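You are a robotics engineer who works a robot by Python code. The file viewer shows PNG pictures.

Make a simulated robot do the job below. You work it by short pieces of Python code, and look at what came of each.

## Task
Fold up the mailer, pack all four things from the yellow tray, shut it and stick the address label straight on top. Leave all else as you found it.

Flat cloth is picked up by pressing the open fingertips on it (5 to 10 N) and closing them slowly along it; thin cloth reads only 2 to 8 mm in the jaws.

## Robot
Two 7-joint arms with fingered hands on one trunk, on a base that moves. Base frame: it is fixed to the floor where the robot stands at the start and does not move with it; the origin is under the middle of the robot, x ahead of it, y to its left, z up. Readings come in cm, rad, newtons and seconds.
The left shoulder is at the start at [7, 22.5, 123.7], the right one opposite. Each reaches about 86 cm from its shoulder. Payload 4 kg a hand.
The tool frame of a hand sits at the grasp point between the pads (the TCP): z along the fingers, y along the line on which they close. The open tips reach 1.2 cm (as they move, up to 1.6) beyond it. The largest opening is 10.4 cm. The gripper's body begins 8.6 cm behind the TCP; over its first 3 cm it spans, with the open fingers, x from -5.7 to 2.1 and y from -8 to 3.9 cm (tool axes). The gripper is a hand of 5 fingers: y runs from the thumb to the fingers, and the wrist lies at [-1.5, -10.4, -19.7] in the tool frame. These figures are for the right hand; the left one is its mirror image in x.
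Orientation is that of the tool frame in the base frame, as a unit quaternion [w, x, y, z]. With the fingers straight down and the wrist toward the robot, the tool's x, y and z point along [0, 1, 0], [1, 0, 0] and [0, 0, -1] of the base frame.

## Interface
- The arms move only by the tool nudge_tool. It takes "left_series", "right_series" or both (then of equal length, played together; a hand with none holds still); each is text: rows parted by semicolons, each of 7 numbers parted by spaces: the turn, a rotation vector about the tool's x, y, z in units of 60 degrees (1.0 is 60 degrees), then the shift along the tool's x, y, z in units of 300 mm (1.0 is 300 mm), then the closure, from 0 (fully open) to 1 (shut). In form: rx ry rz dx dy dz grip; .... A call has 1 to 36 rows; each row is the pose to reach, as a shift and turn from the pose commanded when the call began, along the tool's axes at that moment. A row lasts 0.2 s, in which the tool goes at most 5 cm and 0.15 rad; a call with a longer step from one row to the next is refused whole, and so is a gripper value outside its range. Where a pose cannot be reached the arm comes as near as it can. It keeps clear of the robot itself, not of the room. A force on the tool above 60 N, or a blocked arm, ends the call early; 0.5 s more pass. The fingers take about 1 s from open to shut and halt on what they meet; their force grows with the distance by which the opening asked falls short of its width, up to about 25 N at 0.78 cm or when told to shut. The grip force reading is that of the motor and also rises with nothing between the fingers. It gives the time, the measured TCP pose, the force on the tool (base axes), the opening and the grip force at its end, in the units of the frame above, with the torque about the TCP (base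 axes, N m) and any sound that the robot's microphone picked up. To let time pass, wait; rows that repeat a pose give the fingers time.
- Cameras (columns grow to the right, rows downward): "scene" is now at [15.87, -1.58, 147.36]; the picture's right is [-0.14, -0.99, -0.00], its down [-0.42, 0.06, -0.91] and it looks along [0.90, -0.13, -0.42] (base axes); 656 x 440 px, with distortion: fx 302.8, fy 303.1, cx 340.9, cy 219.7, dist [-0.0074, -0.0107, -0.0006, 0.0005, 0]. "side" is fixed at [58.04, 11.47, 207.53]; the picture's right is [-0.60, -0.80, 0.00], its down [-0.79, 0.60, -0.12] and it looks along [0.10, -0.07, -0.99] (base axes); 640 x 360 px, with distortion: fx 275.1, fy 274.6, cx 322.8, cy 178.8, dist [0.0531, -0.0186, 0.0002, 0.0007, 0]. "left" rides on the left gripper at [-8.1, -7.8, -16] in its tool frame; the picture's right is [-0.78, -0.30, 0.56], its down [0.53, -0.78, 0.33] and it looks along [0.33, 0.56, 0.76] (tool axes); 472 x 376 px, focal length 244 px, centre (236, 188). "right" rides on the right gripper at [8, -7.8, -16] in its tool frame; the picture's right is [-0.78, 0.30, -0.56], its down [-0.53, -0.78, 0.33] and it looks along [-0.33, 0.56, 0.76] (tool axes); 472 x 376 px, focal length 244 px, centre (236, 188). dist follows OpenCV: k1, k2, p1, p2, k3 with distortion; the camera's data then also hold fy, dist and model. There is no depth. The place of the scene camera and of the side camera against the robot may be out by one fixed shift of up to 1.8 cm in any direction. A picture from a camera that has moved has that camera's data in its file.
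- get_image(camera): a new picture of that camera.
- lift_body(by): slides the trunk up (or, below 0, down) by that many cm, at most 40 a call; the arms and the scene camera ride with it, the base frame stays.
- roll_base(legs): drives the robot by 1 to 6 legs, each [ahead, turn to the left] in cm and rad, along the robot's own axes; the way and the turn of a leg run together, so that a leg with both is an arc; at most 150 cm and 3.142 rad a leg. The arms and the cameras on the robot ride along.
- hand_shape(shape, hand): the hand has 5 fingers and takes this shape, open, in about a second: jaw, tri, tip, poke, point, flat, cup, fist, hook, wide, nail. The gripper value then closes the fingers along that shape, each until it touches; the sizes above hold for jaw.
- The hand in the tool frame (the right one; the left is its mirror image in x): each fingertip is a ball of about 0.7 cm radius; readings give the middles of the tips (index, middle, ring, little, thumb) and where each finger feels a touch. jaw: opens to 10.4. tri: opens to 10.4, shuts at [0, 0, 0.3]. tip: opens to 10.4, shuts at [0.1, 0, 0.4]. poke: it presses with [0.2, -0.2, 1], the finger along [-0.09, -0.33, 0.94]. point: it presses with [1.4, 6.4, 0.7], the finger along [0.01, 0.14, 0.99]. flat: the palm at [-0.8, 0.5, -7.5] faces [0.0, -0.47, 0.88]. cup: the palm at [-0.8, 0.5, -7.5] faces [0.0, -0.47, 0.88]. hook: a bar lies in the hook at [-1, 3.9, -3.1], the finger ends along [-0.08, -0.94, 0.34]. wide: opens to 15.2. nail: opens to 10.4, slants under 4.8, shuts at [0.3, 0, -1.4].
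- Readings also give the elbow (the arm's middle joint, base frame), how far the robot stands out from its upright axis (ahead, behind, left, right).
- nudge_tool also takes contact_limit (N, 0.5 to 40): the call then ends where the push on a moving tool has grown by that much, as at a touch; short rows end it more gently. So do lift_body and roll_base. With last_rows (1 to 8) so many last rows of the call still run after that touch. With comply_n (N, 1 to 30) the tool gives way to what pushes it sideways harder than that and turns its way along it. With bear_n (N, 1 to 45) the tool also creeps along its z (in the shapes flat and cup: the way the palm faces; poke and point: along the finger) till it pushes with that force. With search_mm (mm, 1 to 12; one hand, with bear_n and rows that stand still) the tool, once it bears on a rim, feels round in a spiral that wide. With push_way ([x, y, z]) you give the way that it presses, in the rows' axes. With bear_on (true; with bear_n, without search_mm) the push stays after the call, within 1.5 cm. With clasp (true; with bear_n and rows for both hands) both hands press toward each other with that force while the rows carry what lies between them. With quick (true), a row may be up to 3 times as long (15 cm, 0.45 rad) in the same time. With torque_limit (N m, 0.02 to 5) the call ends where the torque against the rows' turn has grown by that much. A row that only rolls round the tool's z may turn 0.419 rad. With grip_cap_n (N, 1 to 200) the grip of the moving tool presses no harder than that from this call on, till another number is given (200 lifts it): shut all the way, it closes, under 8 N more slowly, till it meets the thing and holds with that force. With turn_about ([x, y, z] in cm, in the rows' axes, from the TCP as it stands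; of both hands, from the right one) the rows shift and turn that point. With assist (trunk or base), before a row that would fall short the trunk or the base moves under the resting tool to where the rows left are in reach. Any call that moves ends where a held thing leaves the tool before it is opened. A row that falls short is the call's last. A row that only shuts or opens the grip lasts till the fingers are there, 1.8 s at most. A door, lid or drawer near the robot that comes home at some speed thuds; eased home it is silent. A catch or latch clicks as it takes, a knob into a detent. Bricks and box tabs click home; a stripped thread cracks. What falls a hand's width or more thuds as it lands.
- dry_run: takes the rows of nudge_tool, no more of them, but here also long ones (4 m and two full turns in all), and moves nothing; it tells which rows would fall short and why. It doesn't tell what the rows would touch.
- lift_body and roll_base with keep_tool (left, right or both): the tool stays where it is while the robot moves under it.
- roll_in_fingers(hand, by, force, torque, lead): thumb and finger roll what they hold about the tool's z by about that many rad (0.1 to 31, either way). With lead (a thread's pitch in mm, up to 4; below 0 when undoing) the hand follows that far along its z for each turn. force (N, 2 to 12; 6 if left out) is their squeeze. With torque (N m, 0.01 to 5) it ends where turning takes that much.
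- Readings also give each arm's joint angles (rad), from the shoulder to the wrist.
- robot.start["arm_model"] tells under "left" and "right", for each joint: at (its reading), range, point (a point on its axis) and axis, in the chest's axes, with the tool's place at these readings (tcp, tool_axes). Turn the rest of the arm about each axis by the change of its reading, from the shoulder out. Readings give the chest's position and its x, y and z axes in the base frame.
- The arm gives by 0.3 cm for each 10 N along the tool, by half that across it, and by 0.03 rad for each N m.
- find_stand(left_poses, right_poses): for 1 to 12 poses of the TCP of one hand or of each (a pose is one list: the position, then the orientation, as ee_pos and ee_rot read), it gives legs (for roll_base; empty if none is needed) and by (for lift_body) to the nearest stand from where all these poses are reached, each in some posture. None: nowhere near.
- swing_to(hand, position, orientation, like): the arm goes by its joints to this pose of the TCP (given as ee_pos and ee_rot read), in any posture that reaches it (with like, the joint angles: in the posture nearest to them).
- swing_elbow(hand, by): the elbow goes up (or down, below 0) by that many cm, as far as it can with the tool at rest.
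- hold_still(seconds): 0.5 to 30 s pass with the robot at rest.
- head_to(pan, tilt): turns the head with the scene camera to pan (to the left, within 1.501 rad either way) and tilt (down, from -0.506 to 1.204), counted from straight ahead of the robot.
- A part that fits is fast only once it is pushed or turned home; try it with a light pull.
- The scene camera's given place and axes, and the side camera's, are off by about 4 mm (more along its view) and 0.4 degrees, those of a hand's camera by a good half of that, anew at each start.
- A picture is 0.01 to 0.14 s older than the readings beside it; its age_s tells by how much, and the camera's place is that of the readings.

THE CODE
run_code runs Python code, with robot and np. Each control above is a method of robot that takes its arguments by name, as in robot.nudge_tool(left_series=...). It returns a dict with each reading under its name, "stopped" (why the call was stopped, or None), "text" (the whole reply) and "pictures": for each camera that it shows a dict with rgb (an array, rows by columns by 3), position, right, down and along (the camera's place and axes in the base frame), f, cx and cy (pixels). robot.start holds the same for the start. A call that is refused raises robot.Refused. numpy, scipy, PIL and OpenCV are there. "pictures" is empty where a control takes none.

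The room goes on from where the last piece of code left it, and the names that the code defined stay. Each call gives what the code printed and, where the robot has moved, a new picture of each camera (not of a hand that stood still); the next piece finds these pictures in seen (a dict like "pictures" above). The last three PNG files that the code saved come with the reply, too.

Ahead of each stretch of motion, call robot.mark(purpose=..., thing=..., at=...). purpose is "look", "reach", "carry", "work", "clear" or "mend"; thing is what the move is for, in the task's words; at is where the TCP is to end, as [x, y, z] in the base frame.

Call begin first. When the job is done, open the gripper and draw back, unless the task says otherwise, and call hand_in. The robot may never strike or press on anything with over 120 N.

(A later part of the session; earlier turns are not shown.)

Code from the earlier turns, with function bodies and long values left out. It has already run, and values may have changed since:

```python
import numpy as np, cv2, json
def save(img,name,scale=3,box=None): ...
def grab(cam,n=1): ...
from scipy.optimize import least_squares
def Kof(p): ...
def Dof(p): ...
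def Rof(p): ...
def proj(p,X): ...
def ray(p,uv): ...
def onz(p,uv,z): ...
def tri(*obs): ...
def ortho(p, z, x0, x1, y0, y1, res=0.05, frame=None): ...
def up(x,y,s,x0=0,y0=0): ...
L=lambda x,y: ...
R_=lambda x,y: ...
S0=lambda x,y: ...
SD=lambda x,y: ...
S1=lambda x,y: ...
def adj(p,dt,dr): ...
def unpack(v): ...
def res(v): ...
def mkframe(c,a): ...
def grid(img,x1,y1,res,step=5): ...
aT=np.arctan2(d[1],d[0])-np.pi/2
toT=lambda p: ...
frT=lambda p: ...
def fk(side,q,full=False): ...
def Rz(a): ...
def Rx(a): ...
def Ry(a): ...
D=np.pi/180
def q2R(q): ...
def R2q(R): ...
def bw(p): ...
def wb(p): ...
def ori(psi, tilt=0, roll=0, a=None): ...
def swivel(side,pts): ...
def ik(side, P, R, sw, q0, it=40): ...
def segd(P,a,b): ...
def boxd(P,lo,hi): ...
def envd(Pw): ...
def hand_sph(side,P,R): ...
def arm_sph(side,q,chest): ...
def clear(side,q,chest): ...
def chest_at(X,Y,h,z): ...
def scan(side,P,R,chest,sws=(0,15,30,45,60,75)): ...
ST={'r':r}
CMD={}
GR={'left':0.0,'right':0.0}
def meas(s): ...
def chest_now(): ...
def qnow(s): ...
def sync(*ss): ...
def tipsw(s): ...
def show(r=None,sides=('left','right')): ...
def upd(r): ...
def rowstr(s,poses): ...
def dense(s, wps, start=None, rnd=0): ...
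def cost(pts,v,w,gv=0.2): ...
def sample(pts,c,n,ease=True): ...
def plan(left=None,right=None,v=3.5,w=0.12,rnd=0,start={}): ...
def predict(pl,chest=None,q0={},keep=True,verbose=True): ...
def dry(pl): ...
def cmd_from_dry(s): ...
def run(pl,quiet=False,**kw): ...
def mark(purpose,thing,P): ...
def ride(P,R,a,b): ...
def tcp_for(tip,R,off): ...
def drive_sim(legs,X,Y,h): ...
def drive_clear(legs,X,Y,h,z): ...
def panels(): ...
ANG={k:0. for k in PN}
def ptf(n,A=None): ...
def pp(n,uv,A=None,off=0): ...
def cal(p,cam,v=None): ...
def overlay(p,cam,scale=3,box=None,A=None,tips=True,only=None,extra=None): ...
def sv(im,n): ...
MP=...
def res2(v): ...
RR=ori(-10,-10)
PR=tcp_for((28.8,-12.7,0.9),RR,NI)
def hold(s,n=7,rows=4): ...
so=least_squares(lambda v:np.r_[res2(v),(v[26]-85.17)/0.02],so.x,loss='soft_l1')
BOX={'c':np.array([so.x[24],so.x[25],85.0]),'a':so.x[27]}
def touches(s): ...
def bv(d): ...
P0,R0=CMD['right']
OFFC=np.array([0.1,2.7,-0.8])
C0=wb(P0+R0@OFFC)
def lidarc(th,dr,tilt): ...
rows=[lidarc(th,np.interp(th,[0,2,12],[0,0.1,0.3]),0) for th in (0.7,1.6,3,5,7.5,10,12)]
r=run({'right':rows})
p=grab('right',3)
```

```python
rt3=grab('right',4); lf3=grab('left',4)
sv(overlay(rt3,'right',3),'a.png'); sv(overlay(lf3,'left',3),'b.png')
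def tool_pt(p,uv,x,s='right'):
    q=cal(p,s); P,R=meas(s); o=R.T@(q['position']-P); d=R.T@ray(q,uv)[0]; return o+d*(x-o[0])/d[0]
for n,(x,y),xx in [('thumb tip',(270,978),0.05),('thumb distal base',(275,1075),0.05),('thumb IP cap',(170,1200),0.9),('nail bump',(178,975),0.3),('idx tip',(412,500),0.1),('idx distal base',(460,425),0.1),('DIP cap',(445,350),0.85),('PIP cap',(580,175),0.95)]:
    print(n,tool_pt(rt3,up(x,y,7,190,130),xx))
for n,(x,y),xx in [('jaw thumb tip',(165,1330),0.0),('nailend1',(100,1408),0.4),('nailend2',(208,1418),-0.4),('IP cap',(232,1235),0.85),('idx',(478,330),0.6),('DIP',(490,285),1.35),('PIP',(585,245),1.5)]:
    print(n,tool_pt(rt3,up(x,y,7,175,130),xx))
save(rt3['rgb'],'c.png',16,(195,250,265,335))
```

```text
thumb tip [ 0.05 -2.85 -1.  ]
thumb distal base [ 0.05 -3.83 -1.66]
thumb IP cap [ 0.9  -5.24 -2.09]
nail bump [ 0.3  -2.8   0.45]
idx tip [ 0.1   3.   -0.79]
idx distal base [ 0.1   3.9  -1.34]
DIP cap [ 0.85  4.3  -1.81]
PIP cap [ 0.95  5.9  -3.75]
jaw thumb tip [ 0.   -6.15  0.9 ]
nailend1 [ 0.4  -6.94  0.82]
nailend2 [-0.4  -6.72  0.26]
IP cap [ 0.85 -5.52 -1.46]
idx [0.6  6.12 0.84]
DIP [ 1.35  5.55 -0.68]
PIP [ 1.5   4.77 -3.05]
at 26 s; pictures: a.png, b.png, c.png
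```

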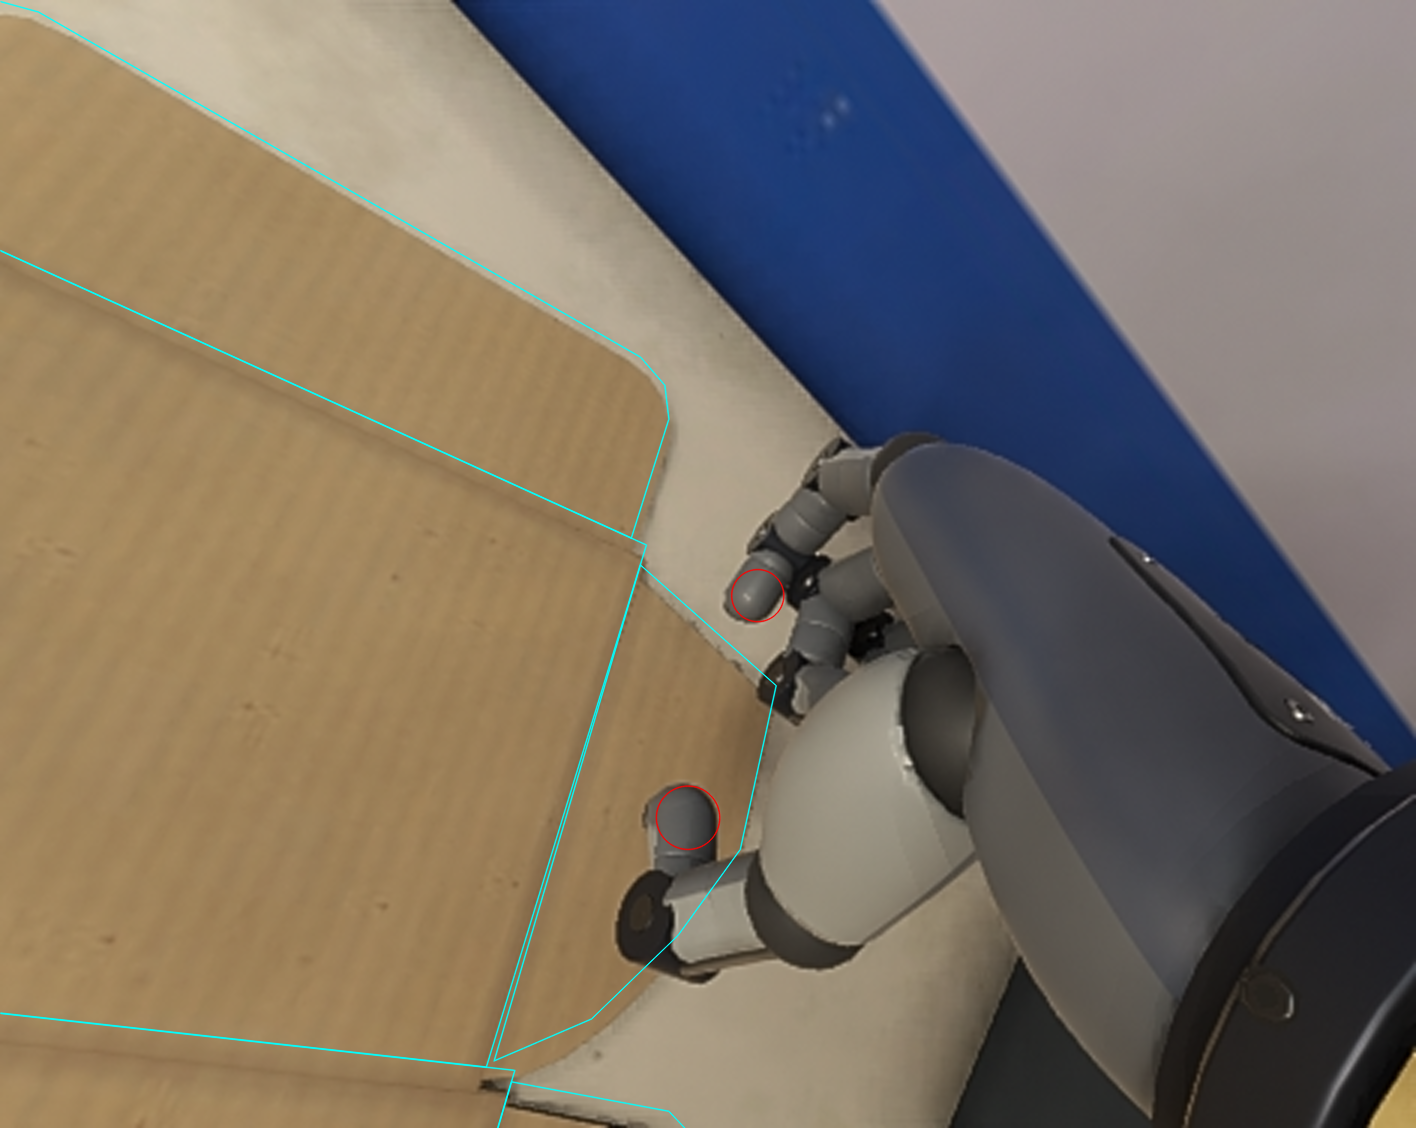

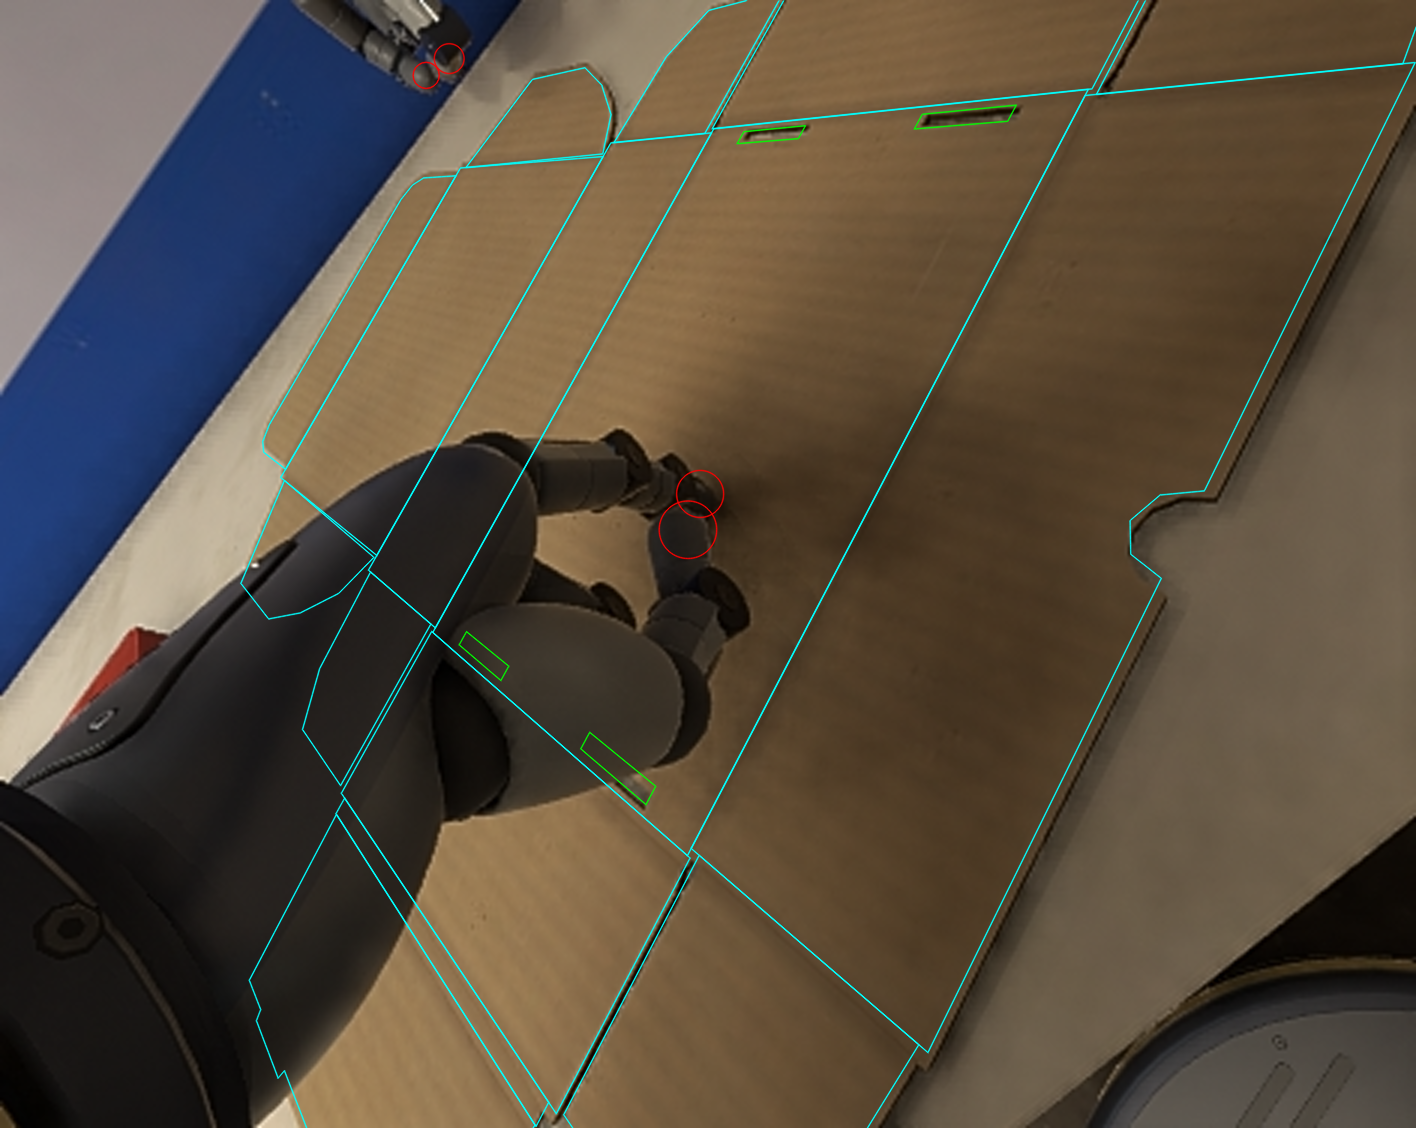

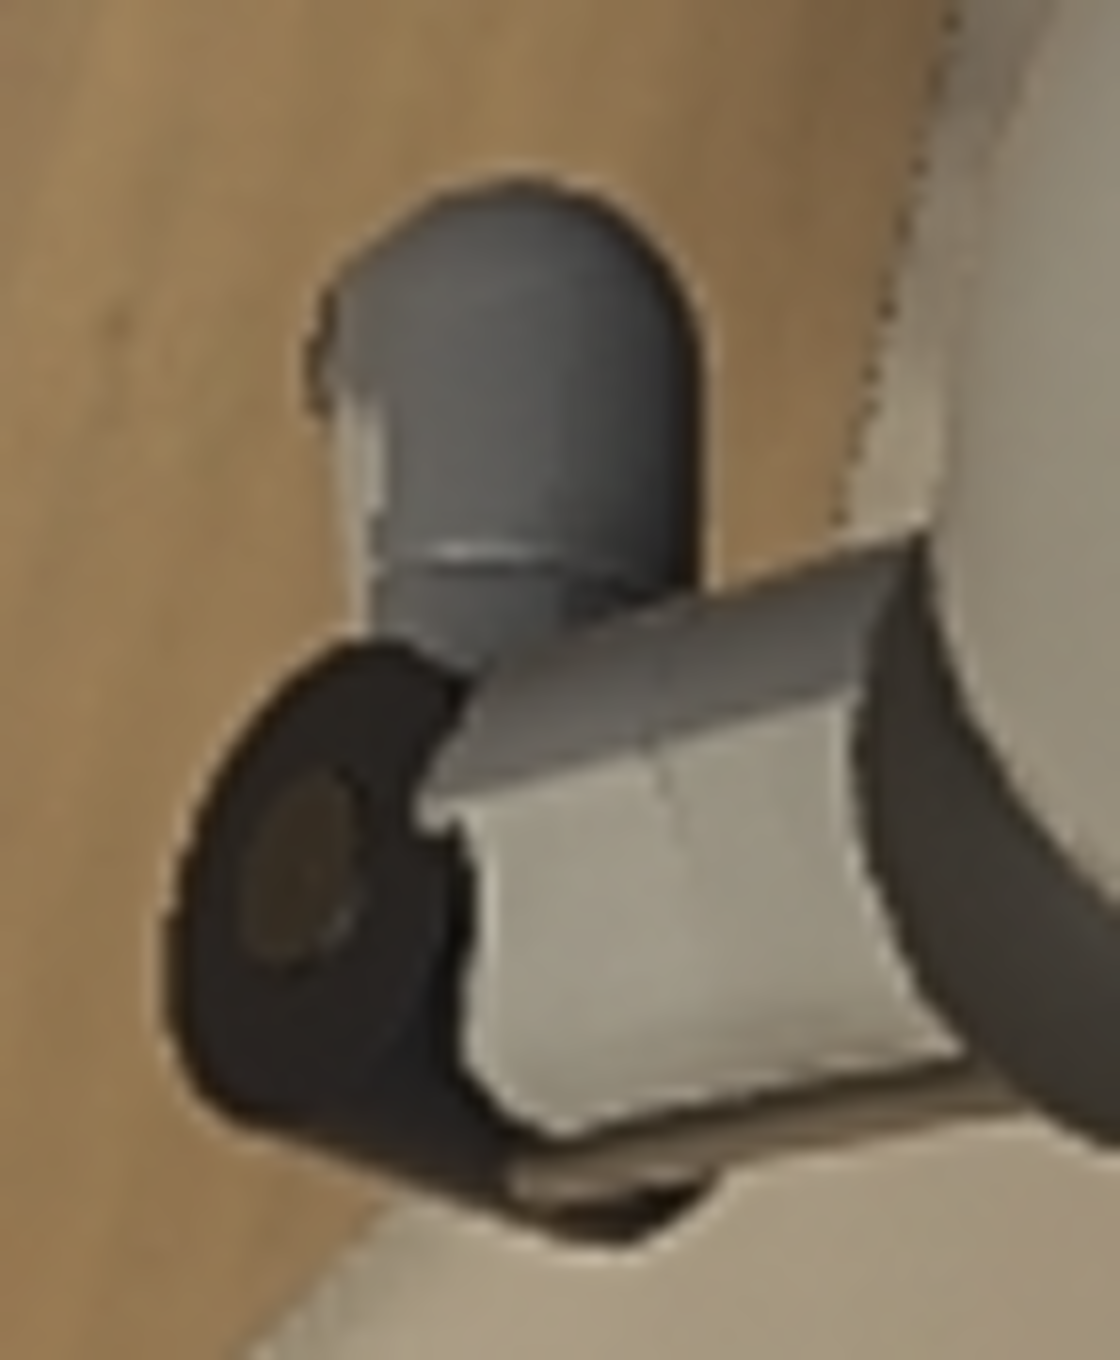

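```python
ch=chest_now(); dv=-13.9*ch[1][:,0]
mark('carry','mailer (slide its front over the table edge)',meas('left')[0]+dv)
r=upd(robot.roll_base(legs=[[-13.9,0]])); print(r['text'])
ch2=chest_now(); print(toT(ch2[0]))
for s in CMD: CMD[s]=cmd_from_dry(s)
BOX['c']=BOX['c']+np.r_[(ch2[0]-ch[0])[:2],0]+bv((-0.3,0,0)); show()
sc=grab('scene',3); sv(overlay(sc,'scene',4,(200,150,500,400)),'a.png')
sv(overlay(grab('left',2),'left',3),'b.png')
```

```text
clock: 27.7
left_ee_pos: [57.22, -1.82, 85.72]
left_ee_rot: [0.008, 0.687, 0.726, 0.004]
left_contact_force: [0.2, -1.3, 8.2]
left_wrist_torque: [-0.07, -0.47, -0.11]
left_grip_width: 9.6
left_gripper_force: 0.1
left_shape: point
left_fingertips: [[-1.51, 6.17, -0.01], [0.85, -0.72, -5.76], [2.52, -1.11, -6.22], [3.75, -0.99, -6.68], [-1.85, 3.11, -2.74]]
left_touch: [[-1.53, 6.49, 0.5], -, -, -, -]
left_joint angles: [0.314, -0.017, -1.21, 1.695, -0.152, -1.325, 0.764]
left_elbow: [22.7, 18.52, 99.58]
right_ee_pos: [93.15, 1.33, 88.66]
right_ee_rot: [-0.043, 0.512, 0.855, -0.075]
right_contact_force: [0.1, 0.6, 0.4]
right_wrist_torque: [-0.01, 0.02, -0.02]
right_grip_width: 4.59
right_gripper_force: 0.0
right_shape: nail
right_fingertips: [[0.18, 3.03, -1.37], [-0.89, -0.41, -4.76], [-2.48, -0.72, -5.46], [-3.69, -0.83, -6.02], [0.17, -3.13, -1.43]]
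right_joint angles: [0.789, 0.36, -0.368, 0.915, 0.449, -1.152, 0.131]
right_elbow: [62.05, -20.0, 109.95]
trunk travel left (down, up): [-80.2, 13.8]
robot x, y, heading: [18.32, -7.86, 0.562]
stands out: [76.0, 27.0, 30.8, 40.5]
chest position: [18.24, -7.94, 130.71]
chest axes: [[0.8475, 0.5308, 0.0002], [-0.5308, 0.8475, -0.0001], [-0.0002, 0.0, 1.0]]
head pan, tilt: [-0.421, 0.878]
[ 14.7  -13.41 130.71]
t 27.7 stopped: None chest z 130.71
   left_touch : [[-1.53, 6.49, 0.5], None, None, None, None]
  left box [-6.25  7.71  0.72] err [ 0.03  0.11 -0.02] rot 0.000 F [-0.65 -1.14  8.2 ] w 9.6 gf 0.1 sw 20 clr 13.3 table q [ 0.31 -0.02 -1.21  1.7  -0.15 -1.32  0.76]
  right box [ 23.89 -12.09   3.66] err [ 0.   -0.06 -0.11] rot 0.000 F [0.45 0.41 0.4 ] w 4.59 gf 0.0 sw 31 clr 7.9 holder q [ 0.79  0.36 -0.37  0.92  0.45 -1.15  0.13]
at 28 s; pictures: scene, right, left, side, a.png, b.png
```

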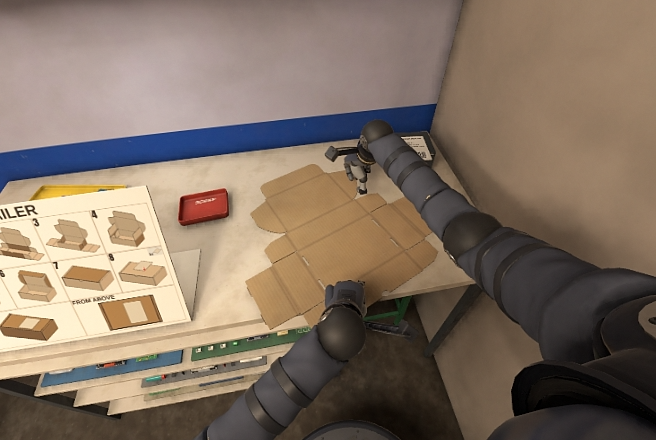

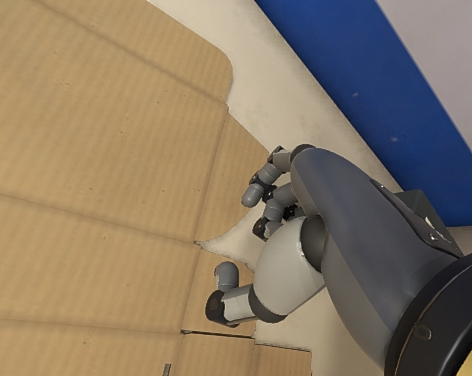

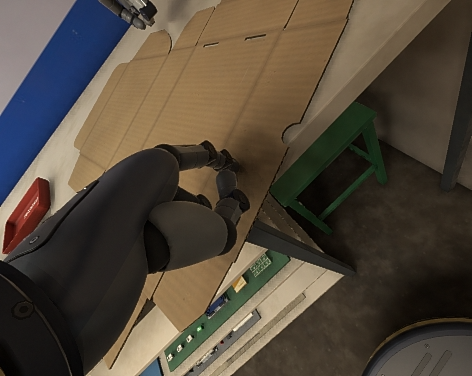

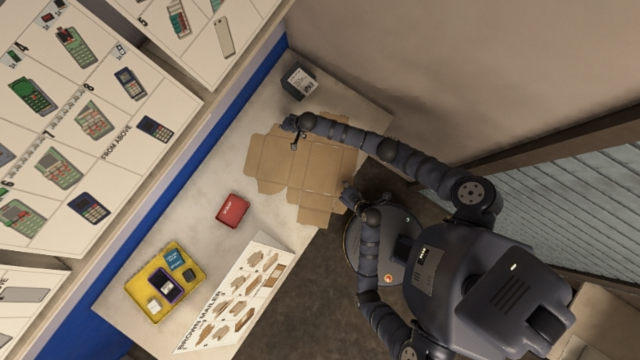

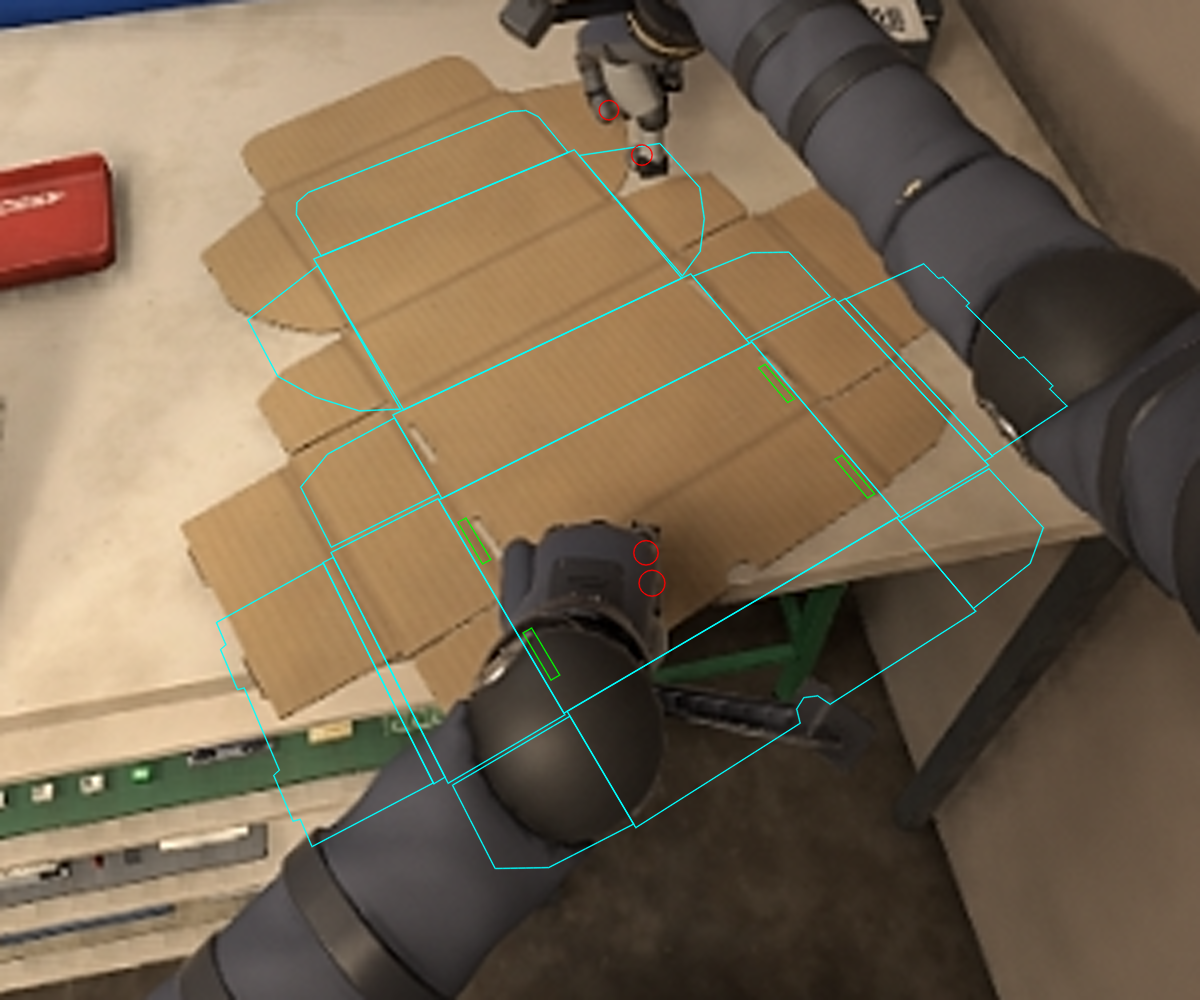

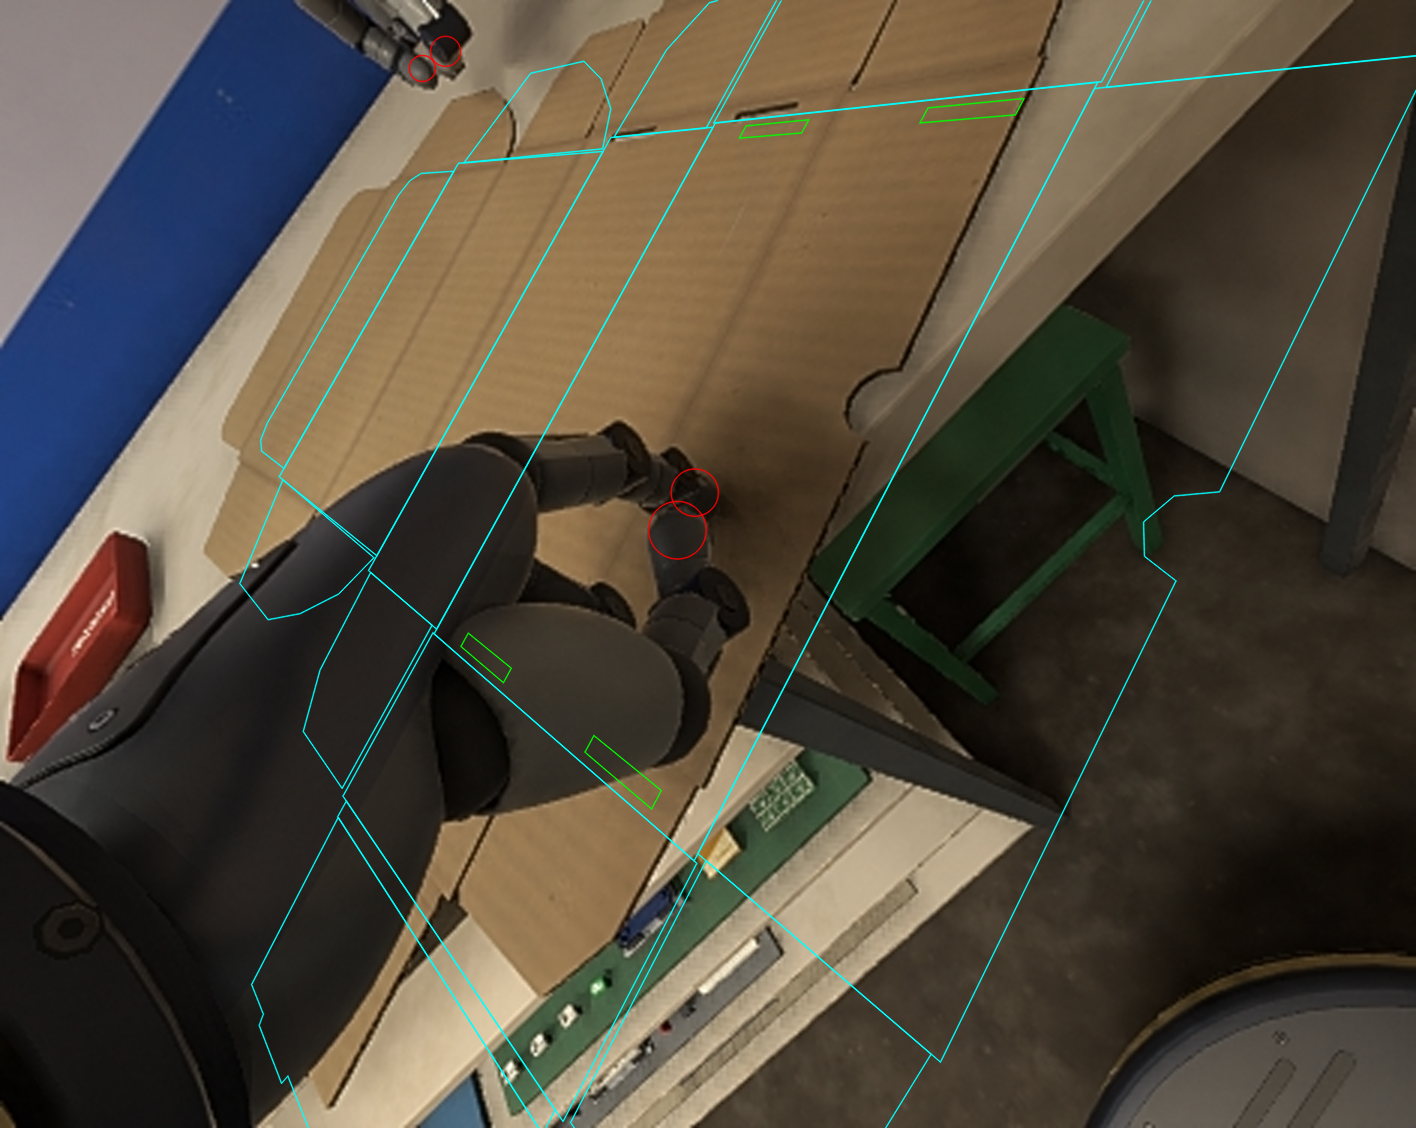

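```python
def fitbox(ob,free=(),pose=True,apply=True):
    # ob: list of (pic,cam,panel,(u,v),pixel)
    def un(v):
        A=dict(ANG)
        for k,x in zip(free,v[3:]):
            for kk in k.split('+'): A[kk]=x
        return A
    def f(v):
        A=un(v); r=[]
        for p,cam,n,uv,px in ob:
            X=np.array([v[0],v[1],BOX['c'][2]])+pp(n,np.array(uv)*0.997,A,0.07)[0]@Rz(v[2]).T; r+=list(proj(cal(p,cam),X)[0]-px)
        w=1e-3 if pose else 100
        return np.r_[r,w*(v[0]-BOX['c'][0]),w*(v[1]-BOX['c'][1]),w*20*(v[2]-BOX['a']),[1e-3*(x-ANG[k.split('+')[0]]) for k,x in zip(free,v[3:])]]
    s_=least_squares(f,np.r_[BOX['c'][:2],BOX['a'],[ANG[k.split('+')[0]] for k in free]],loss='soft_l1')
    v=s_.x; print('centre',v[:2],'T',toT([v[0],v[1],0])[:2],'ang T %.2f'%((v[2]-aT)/D),'shift',wb([v[0],v[1],85])[:2],{k:round(x,1) for k,x in zip(free,v[3:])},'res',np.round(s_.fun[:2*len(ob)].reshape(-1,2),1).tolist())
    if apply: BOX['c']=np.array([v[0],v[1],BOX['c'][2]]); BOX['a']=v[2]; ANG.update(un(v))
lf=seen['left']; rt=seen['right']
U=lambda x,y:up(x,y,4,200,150)
fitbox([(sc,'scene','base',MP['slotBL'],U(423,443)),(sc,'scene','iL',MP['iwBL'],U(181,526)),(sc,'scene','iL',MP['iwFL'],U(281,717)),(sc,'scene','dL',MP['dL'],U(202,257)),(sc,'scene','eBR',(12.4,-18.3),U(710,173)),
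 (lf,'left','base',MP['slotBR'],up(634,133,3)),(lf,'left','base',MP['slotFR'],up(767,111,3)),(lf,'left','F',MP['notchR'],up(900,368,3)),(lf,'left','F',MP['notchL'],up(866,441,3)),(rt,'right','lid',(28.7,-10.55),(229,107)),(rt,'right','eBR',(7.8,-18.3),(254,336))])
show(); print(touches('left'))
sv(overlay(rt,'right',3),'a.png'); sv(overlay(lf,'left',3),'b.png')
```

```text
centre [73.57  0.52] T [ 69.79 -23.27] ang T 22.55 shift [ 8.03 -0.59] {} res [[0.2, -0.2], [0.2, 0.1], [-0.2, 0.5], [-0.3, -0.8], [0.8, -0.2], [-0.8, 0.5], [-0.3, 0.2], [-0.7, 0.7], [0.6, -2.1], [-0.2, 0.2], [0.3, 0.4]]
t 27.7 stopped: None chest z 130.71
   left_touch : [[-1.53, 6.49, 0.5], None, None, None, None]
  left box [-13.81   9.06   0.72] err [ 0.04  0.11 -0.02] rot 0.000 F [-0.71 -1.11  8.2 ] w 9.6 gf 0.1 sw 20 clr 13.3 table q [ 0.31 -0.02 -1.21  1.7  -0.15 -1.32  0.76]
  right box [ 15.22 -12.34   3.66] err [-0.   -0.06 -0.11] rot 0.000 F [0.47 0.38 0.4 ] w 4.59 gf 0.0 sw 31 clr 7.9 holder q [ 0.79  0.36 -0.37  0.92  0.45 -1.15  0.13]
[([-1.53, 6.49, 0.5], [-9.66, 3.83, 0.34]), None, None, None, None]
at 28 s; pictures: a.png, b.png
```

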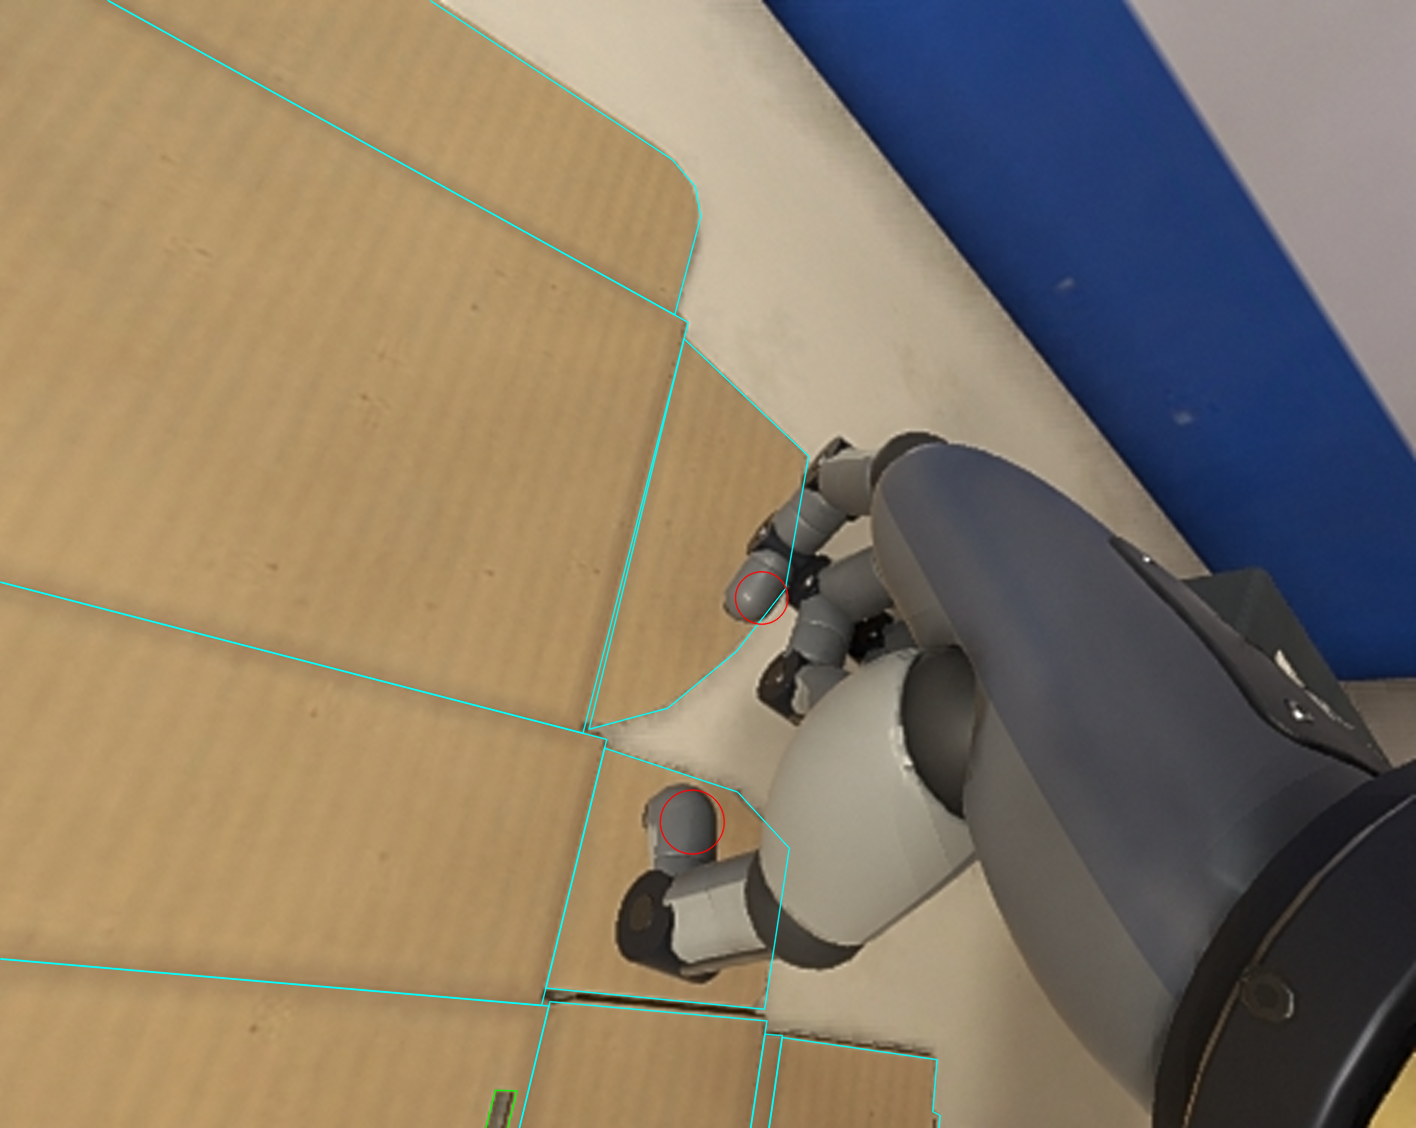

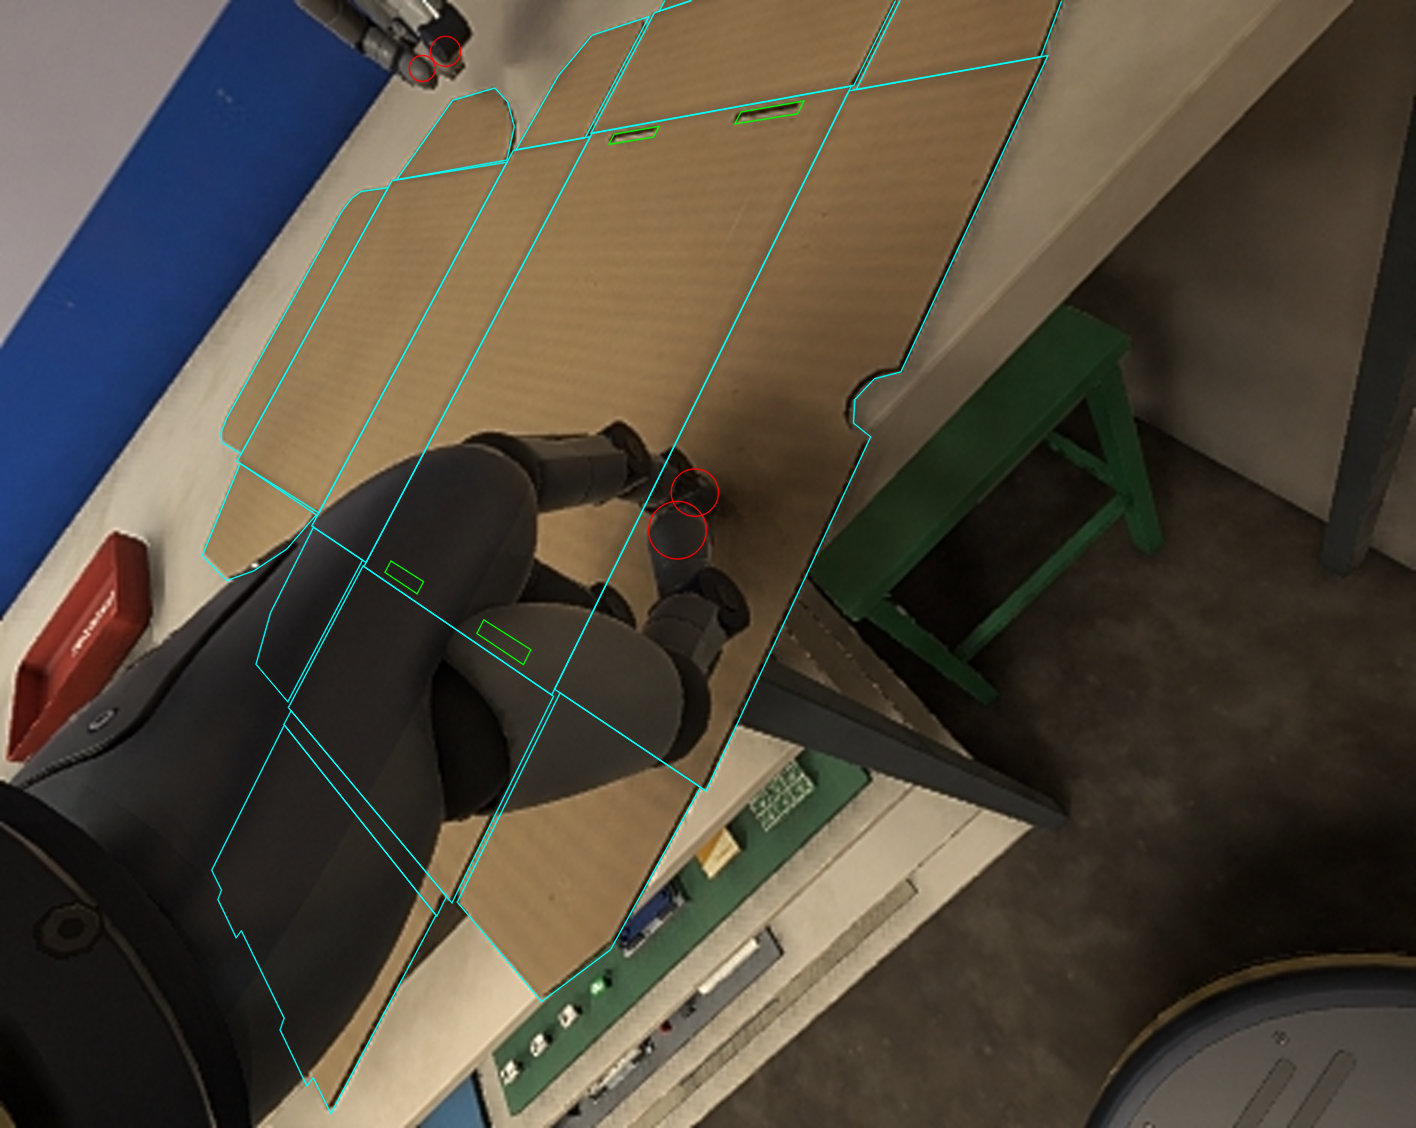

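```python
# table edge check
te=onz(cal(lf,'left'),[up(1000,281,3),up(1200,95,3),up(905,368,3)],85.0); print('table edge X',toT(te)[:,0])
NT=np.array([0.1,-3.05,-1.45])
RH=ori(40,8); PH=tcp_for((2,-6.5,0.85),RH,NT)
JT=lambda g:np.array([0,-(5.95-5.17*g),0.25])
def fw_pose(th,tilt,psi=-20,rho=5.6,off=0.8,v=9,g=0.45):
    e=np.array([-np.cos(th*D),0,np.sin(th*D)]); n=np.array([np.sin(th*D),0,np.cos(th*D)])
    c=np.array([-7.4,v,0.1])+rho*e-off*n; R=ori(psi,tilt); return (tcp_for(c,R,JT(g)),R,g)
pre=fw_pose(0,55,rho=9.0,off=2.0); hook=fw_pose(0,55,off=2.0)
arc=[fw_pose(th,np.interp(th,[0,40,115],[55,48,10]),psi=np.interp(th,[0,115],[-20,-12]),off=np.interp(th,[0,35],[1.7,0.8])) for th in range(0,116,5)]
up1=(CMD['left'][0]+[0,0,3],CMD['left'][1],0)
print('thumb X at hook',toT(hook[0]+hook[1]@JT(.45)))
pl1=plan(left=[up1],right=[(CMD['right'][0]+bv((-2,1,1)),None)]);
mid=fw_pose(0,40,rho=10.5,off=-2)
pl2=plan(left=[up1,mid,pre,hook],right=[(PH+[0,0,3],RH),(PH+[0,0,0.4],RH)],rnd=1.5); q=predict(pl2); dry(pl2)
pl3=plan(left=arc,v=1.2,w=0.08,start={'left':hook}); predict(pl3,q0=q)
dry({'left':pl2['left'][::2]+pl3['left'],'right':pl2['right'][::2]+[pl2['right'][-1]]*len(pl3['left'])})
```

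```text
table edge X [56.75 56.14 57.11]
thumb X at hook [ 54.34 -19.95  83.1 ]
 pred left 12 rows clr (np.float64(12.4), 'table', 11) jmargin (np.float64(0.36), 2, 10) ikerr 0.001 sw 20 [ 0.22 -0.04 -1.54  1.26 -1.45 -1.31  1.84]
 pred right 12 rows clr (np.float64(8.1), 'holder', 0) jmargin (np.float64(0.77), 2, 0) ikerr 0.001 sw 31 [ 0.31  0.44 -0.12  1.36  1.08 -1.14 -0.96]
 dry: every row is in reach
 pred left 14 rows clr (np.float64(12.6), 'table', 0) jmargin (np.float64(0.23), 2, 13) ikerr 0.001 sw 20 [ 0.44 -0.17 -1.09  1.52 -0.4  -1.46  1.05]
 dry: every row is in reach
at 28 s; pictures: scene, side
```

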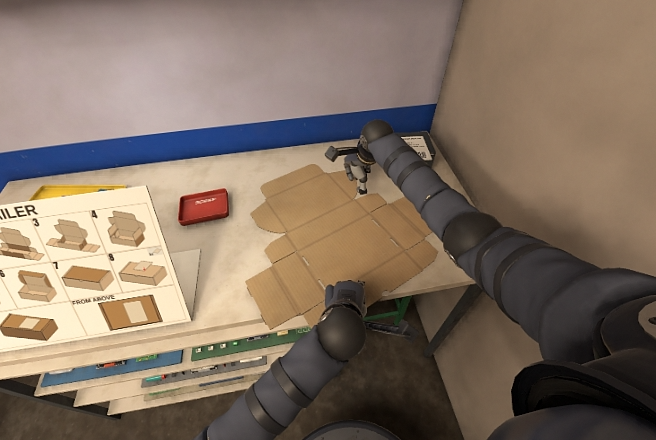

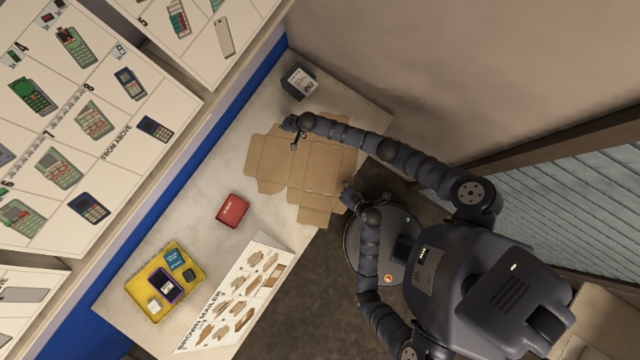

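```python
mark('reach','mailer front wall',hook[0])
run(plan(left=[(CMD['left'][0]+[0,0,3]+bv((-1,1,0)),None,0)]),quiet=True)
upd(robot.hand_shape(shape='jaw',hand='left')); GR['left']=0
pl2=plan(left=[mid,pre,hook],right=[(PH+[0,0,3],RH),(PH+[0,0,0.3],RH)],rnd=1.0); run(pl2)
mark('work','mailer base (hold down)',PH)
hold('right',8,5); print(touches('left'),touches('right'),wb(tipsw('left')))
sv(overlay(grab('left',2),'left',3),'a.png')
```

```text
t 32.5 stopped: None chest z 130.74
   right_touch : [None, None, None, None, [-0.28, -3.42, -0.65]]
   left joints allow a turn about the tool's z of : [2.793, -0.175]
   right joints allow a turn about the tool's z of : [2.094, -2.094]
  left box [-11.31   8.48   1.21] err [-0.07  0.12 -0.  ] rot 0.005 F [ 0.51 -0.18 -0.3 ] w 5.73 gf 0.1 sw 20 clr 12.5 table q [ 0.23 -0.04 -1.54  1.27 -1.44 -1.32  1.84]
  right box [ 4.51 -4.51  0.1 ] err [-0.03 -0.   -0.04] rot 0.002 F [-0.45 -0.81  2.5 ] w 4.6 gf 0.1 sw 43 clr 8.5 wall q [ 0.34  0.56 -0.29  1.36  1.2  -1.02 -0.9 ]
t 33.7 stopped: None chest z 130.68
   left_mean force : [-0.03, -0.04, -0.06]
   right_mean force : [-0.17, -1.41, 6.28]
   right_still pressing with : 8
   right_touch : [None, None, None, None, [-0.26, -3.37, -0.74]]
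   right joints allow a turn about the tool's z of : [2.094, -2.094]
  left box [-11.39   8.32   1.26] err [-0.15 -0.04  0.05] rot 0.003 F [-0.15 -0.93 -0.3 ] w 5.73 gf 0.2 sw 20 clr 12.6 table q [ 0.23 -0.04 -1.54  1.27 -1.44 -1.32  1.84]
  right box [ 4.63 -4.61  0.05] err [ 0.14 -0.09  0.37] rot 0.000 F [-1.4  -1.43  7.4 ] w 4.54 gf 0.1 sw 43 clr 8.6 wall q [ 0.35  0.56 -0.3   1.35  1.2  -1.02 -0.9 ]
None [None, None, None, None, ([-0.26, -3.37, -0.74], [2.16, -7.02, 0.32])] [[ -9.35   6.92   3.91]
 [ -8.76   8.56   4.03]
 [ -8.53  10.13   4.29]
 [ -8.85  11.91   5.08]
 [-13.21   8.99  -2.01]]
at 34 s; pictures: scene, right, left, side, a.png
```

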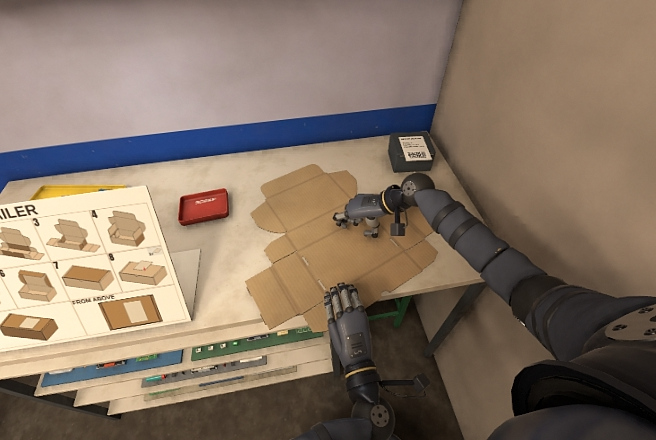

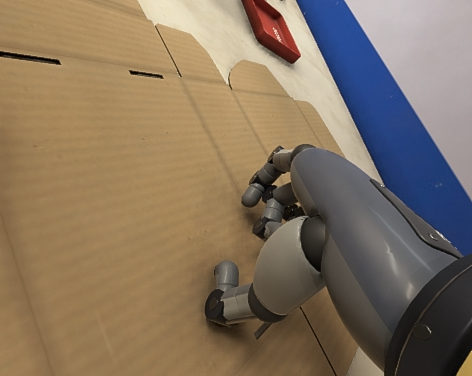

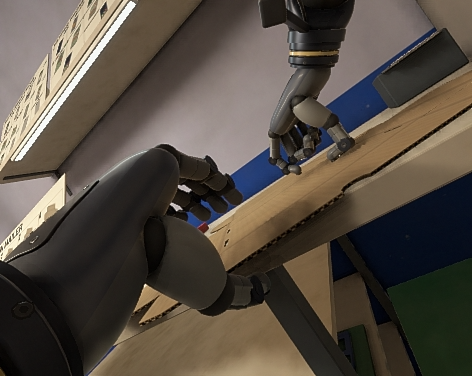

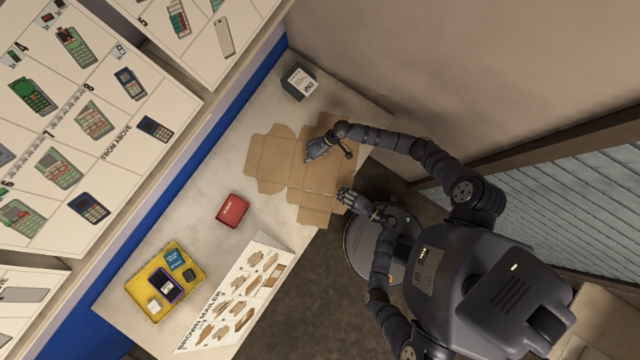

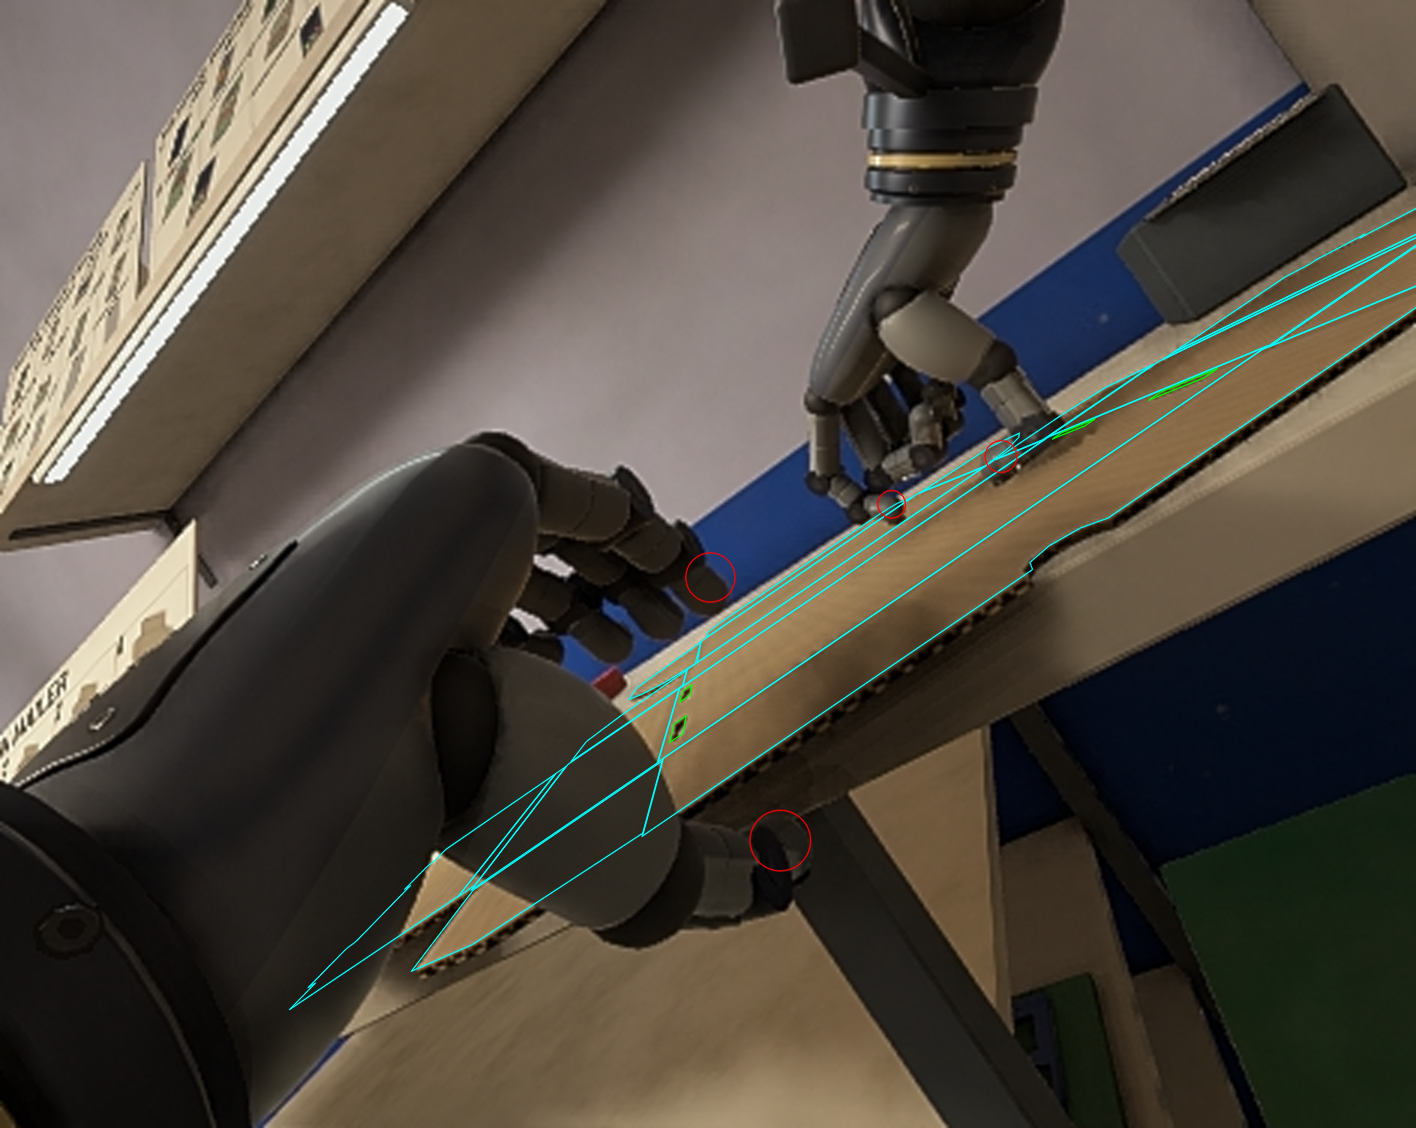

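```python
mark('work','mailer front wall (fold up)',arc[-1][0])
pl=plan(left=arc[:14],v=1.2,w=0.08); pl['left']+= [pl['left'][-1]]*3
run(pl); print(touches('left'),touches('right'))
ANG['F']=65
sv(overlay(grab('left',2),'left',3),'a.png'); sv(overlay(grab('scene',2),'scene',4,(200,150,500,400)),'b.png')
```

```text
t 36.5 stopped: None chest z 130.56
   left_mean force : [-5.92, -0.39, -2.78]
   left_touch : [None, None, None, None, [0.07, -3.46, -1.3]]
   right_mean force : [4.71, 2.58, 9.96]
   right_still pressing with : 8
   right_touch : [None, None, None, None, [0.17, -3.11, -0.65]]
   left joints allow a turn about the tool's z of : [3.142, -0.175]
  left box [-8.    8.42  7.09] err [-0.22  0.17 -0.05] rot 0.004 F [-4.5   2.76 -2.9 ] w 5.73 gf 0.0 sw 26 clr 14.5 table q [ 0.36 -0.04 -1.44  1.62 -0.88 -1.42  1.38]
  right box [ 4.82 -4.57  1.  ] err [ 0.32 -0.04  1.32] rot 0.004 F [ 4.98 -1.46  9.5 ] w 4.7 gf 0.0 sw 43 clr 8.4 wall q [ 0.35  0.57 -0.3   1.37  1.2  -1.03 -0.89]
[None, None, None, None, ([0.07, -3.46, -1.3], [-11.42, 9.46, 6.15])] [None, None, None, None, ([0.17, -3.11, -0.65], [2.28, -6.48, 1.22])]
at 37 s; pictures: scene, right, left, side, a.png, b.png
```

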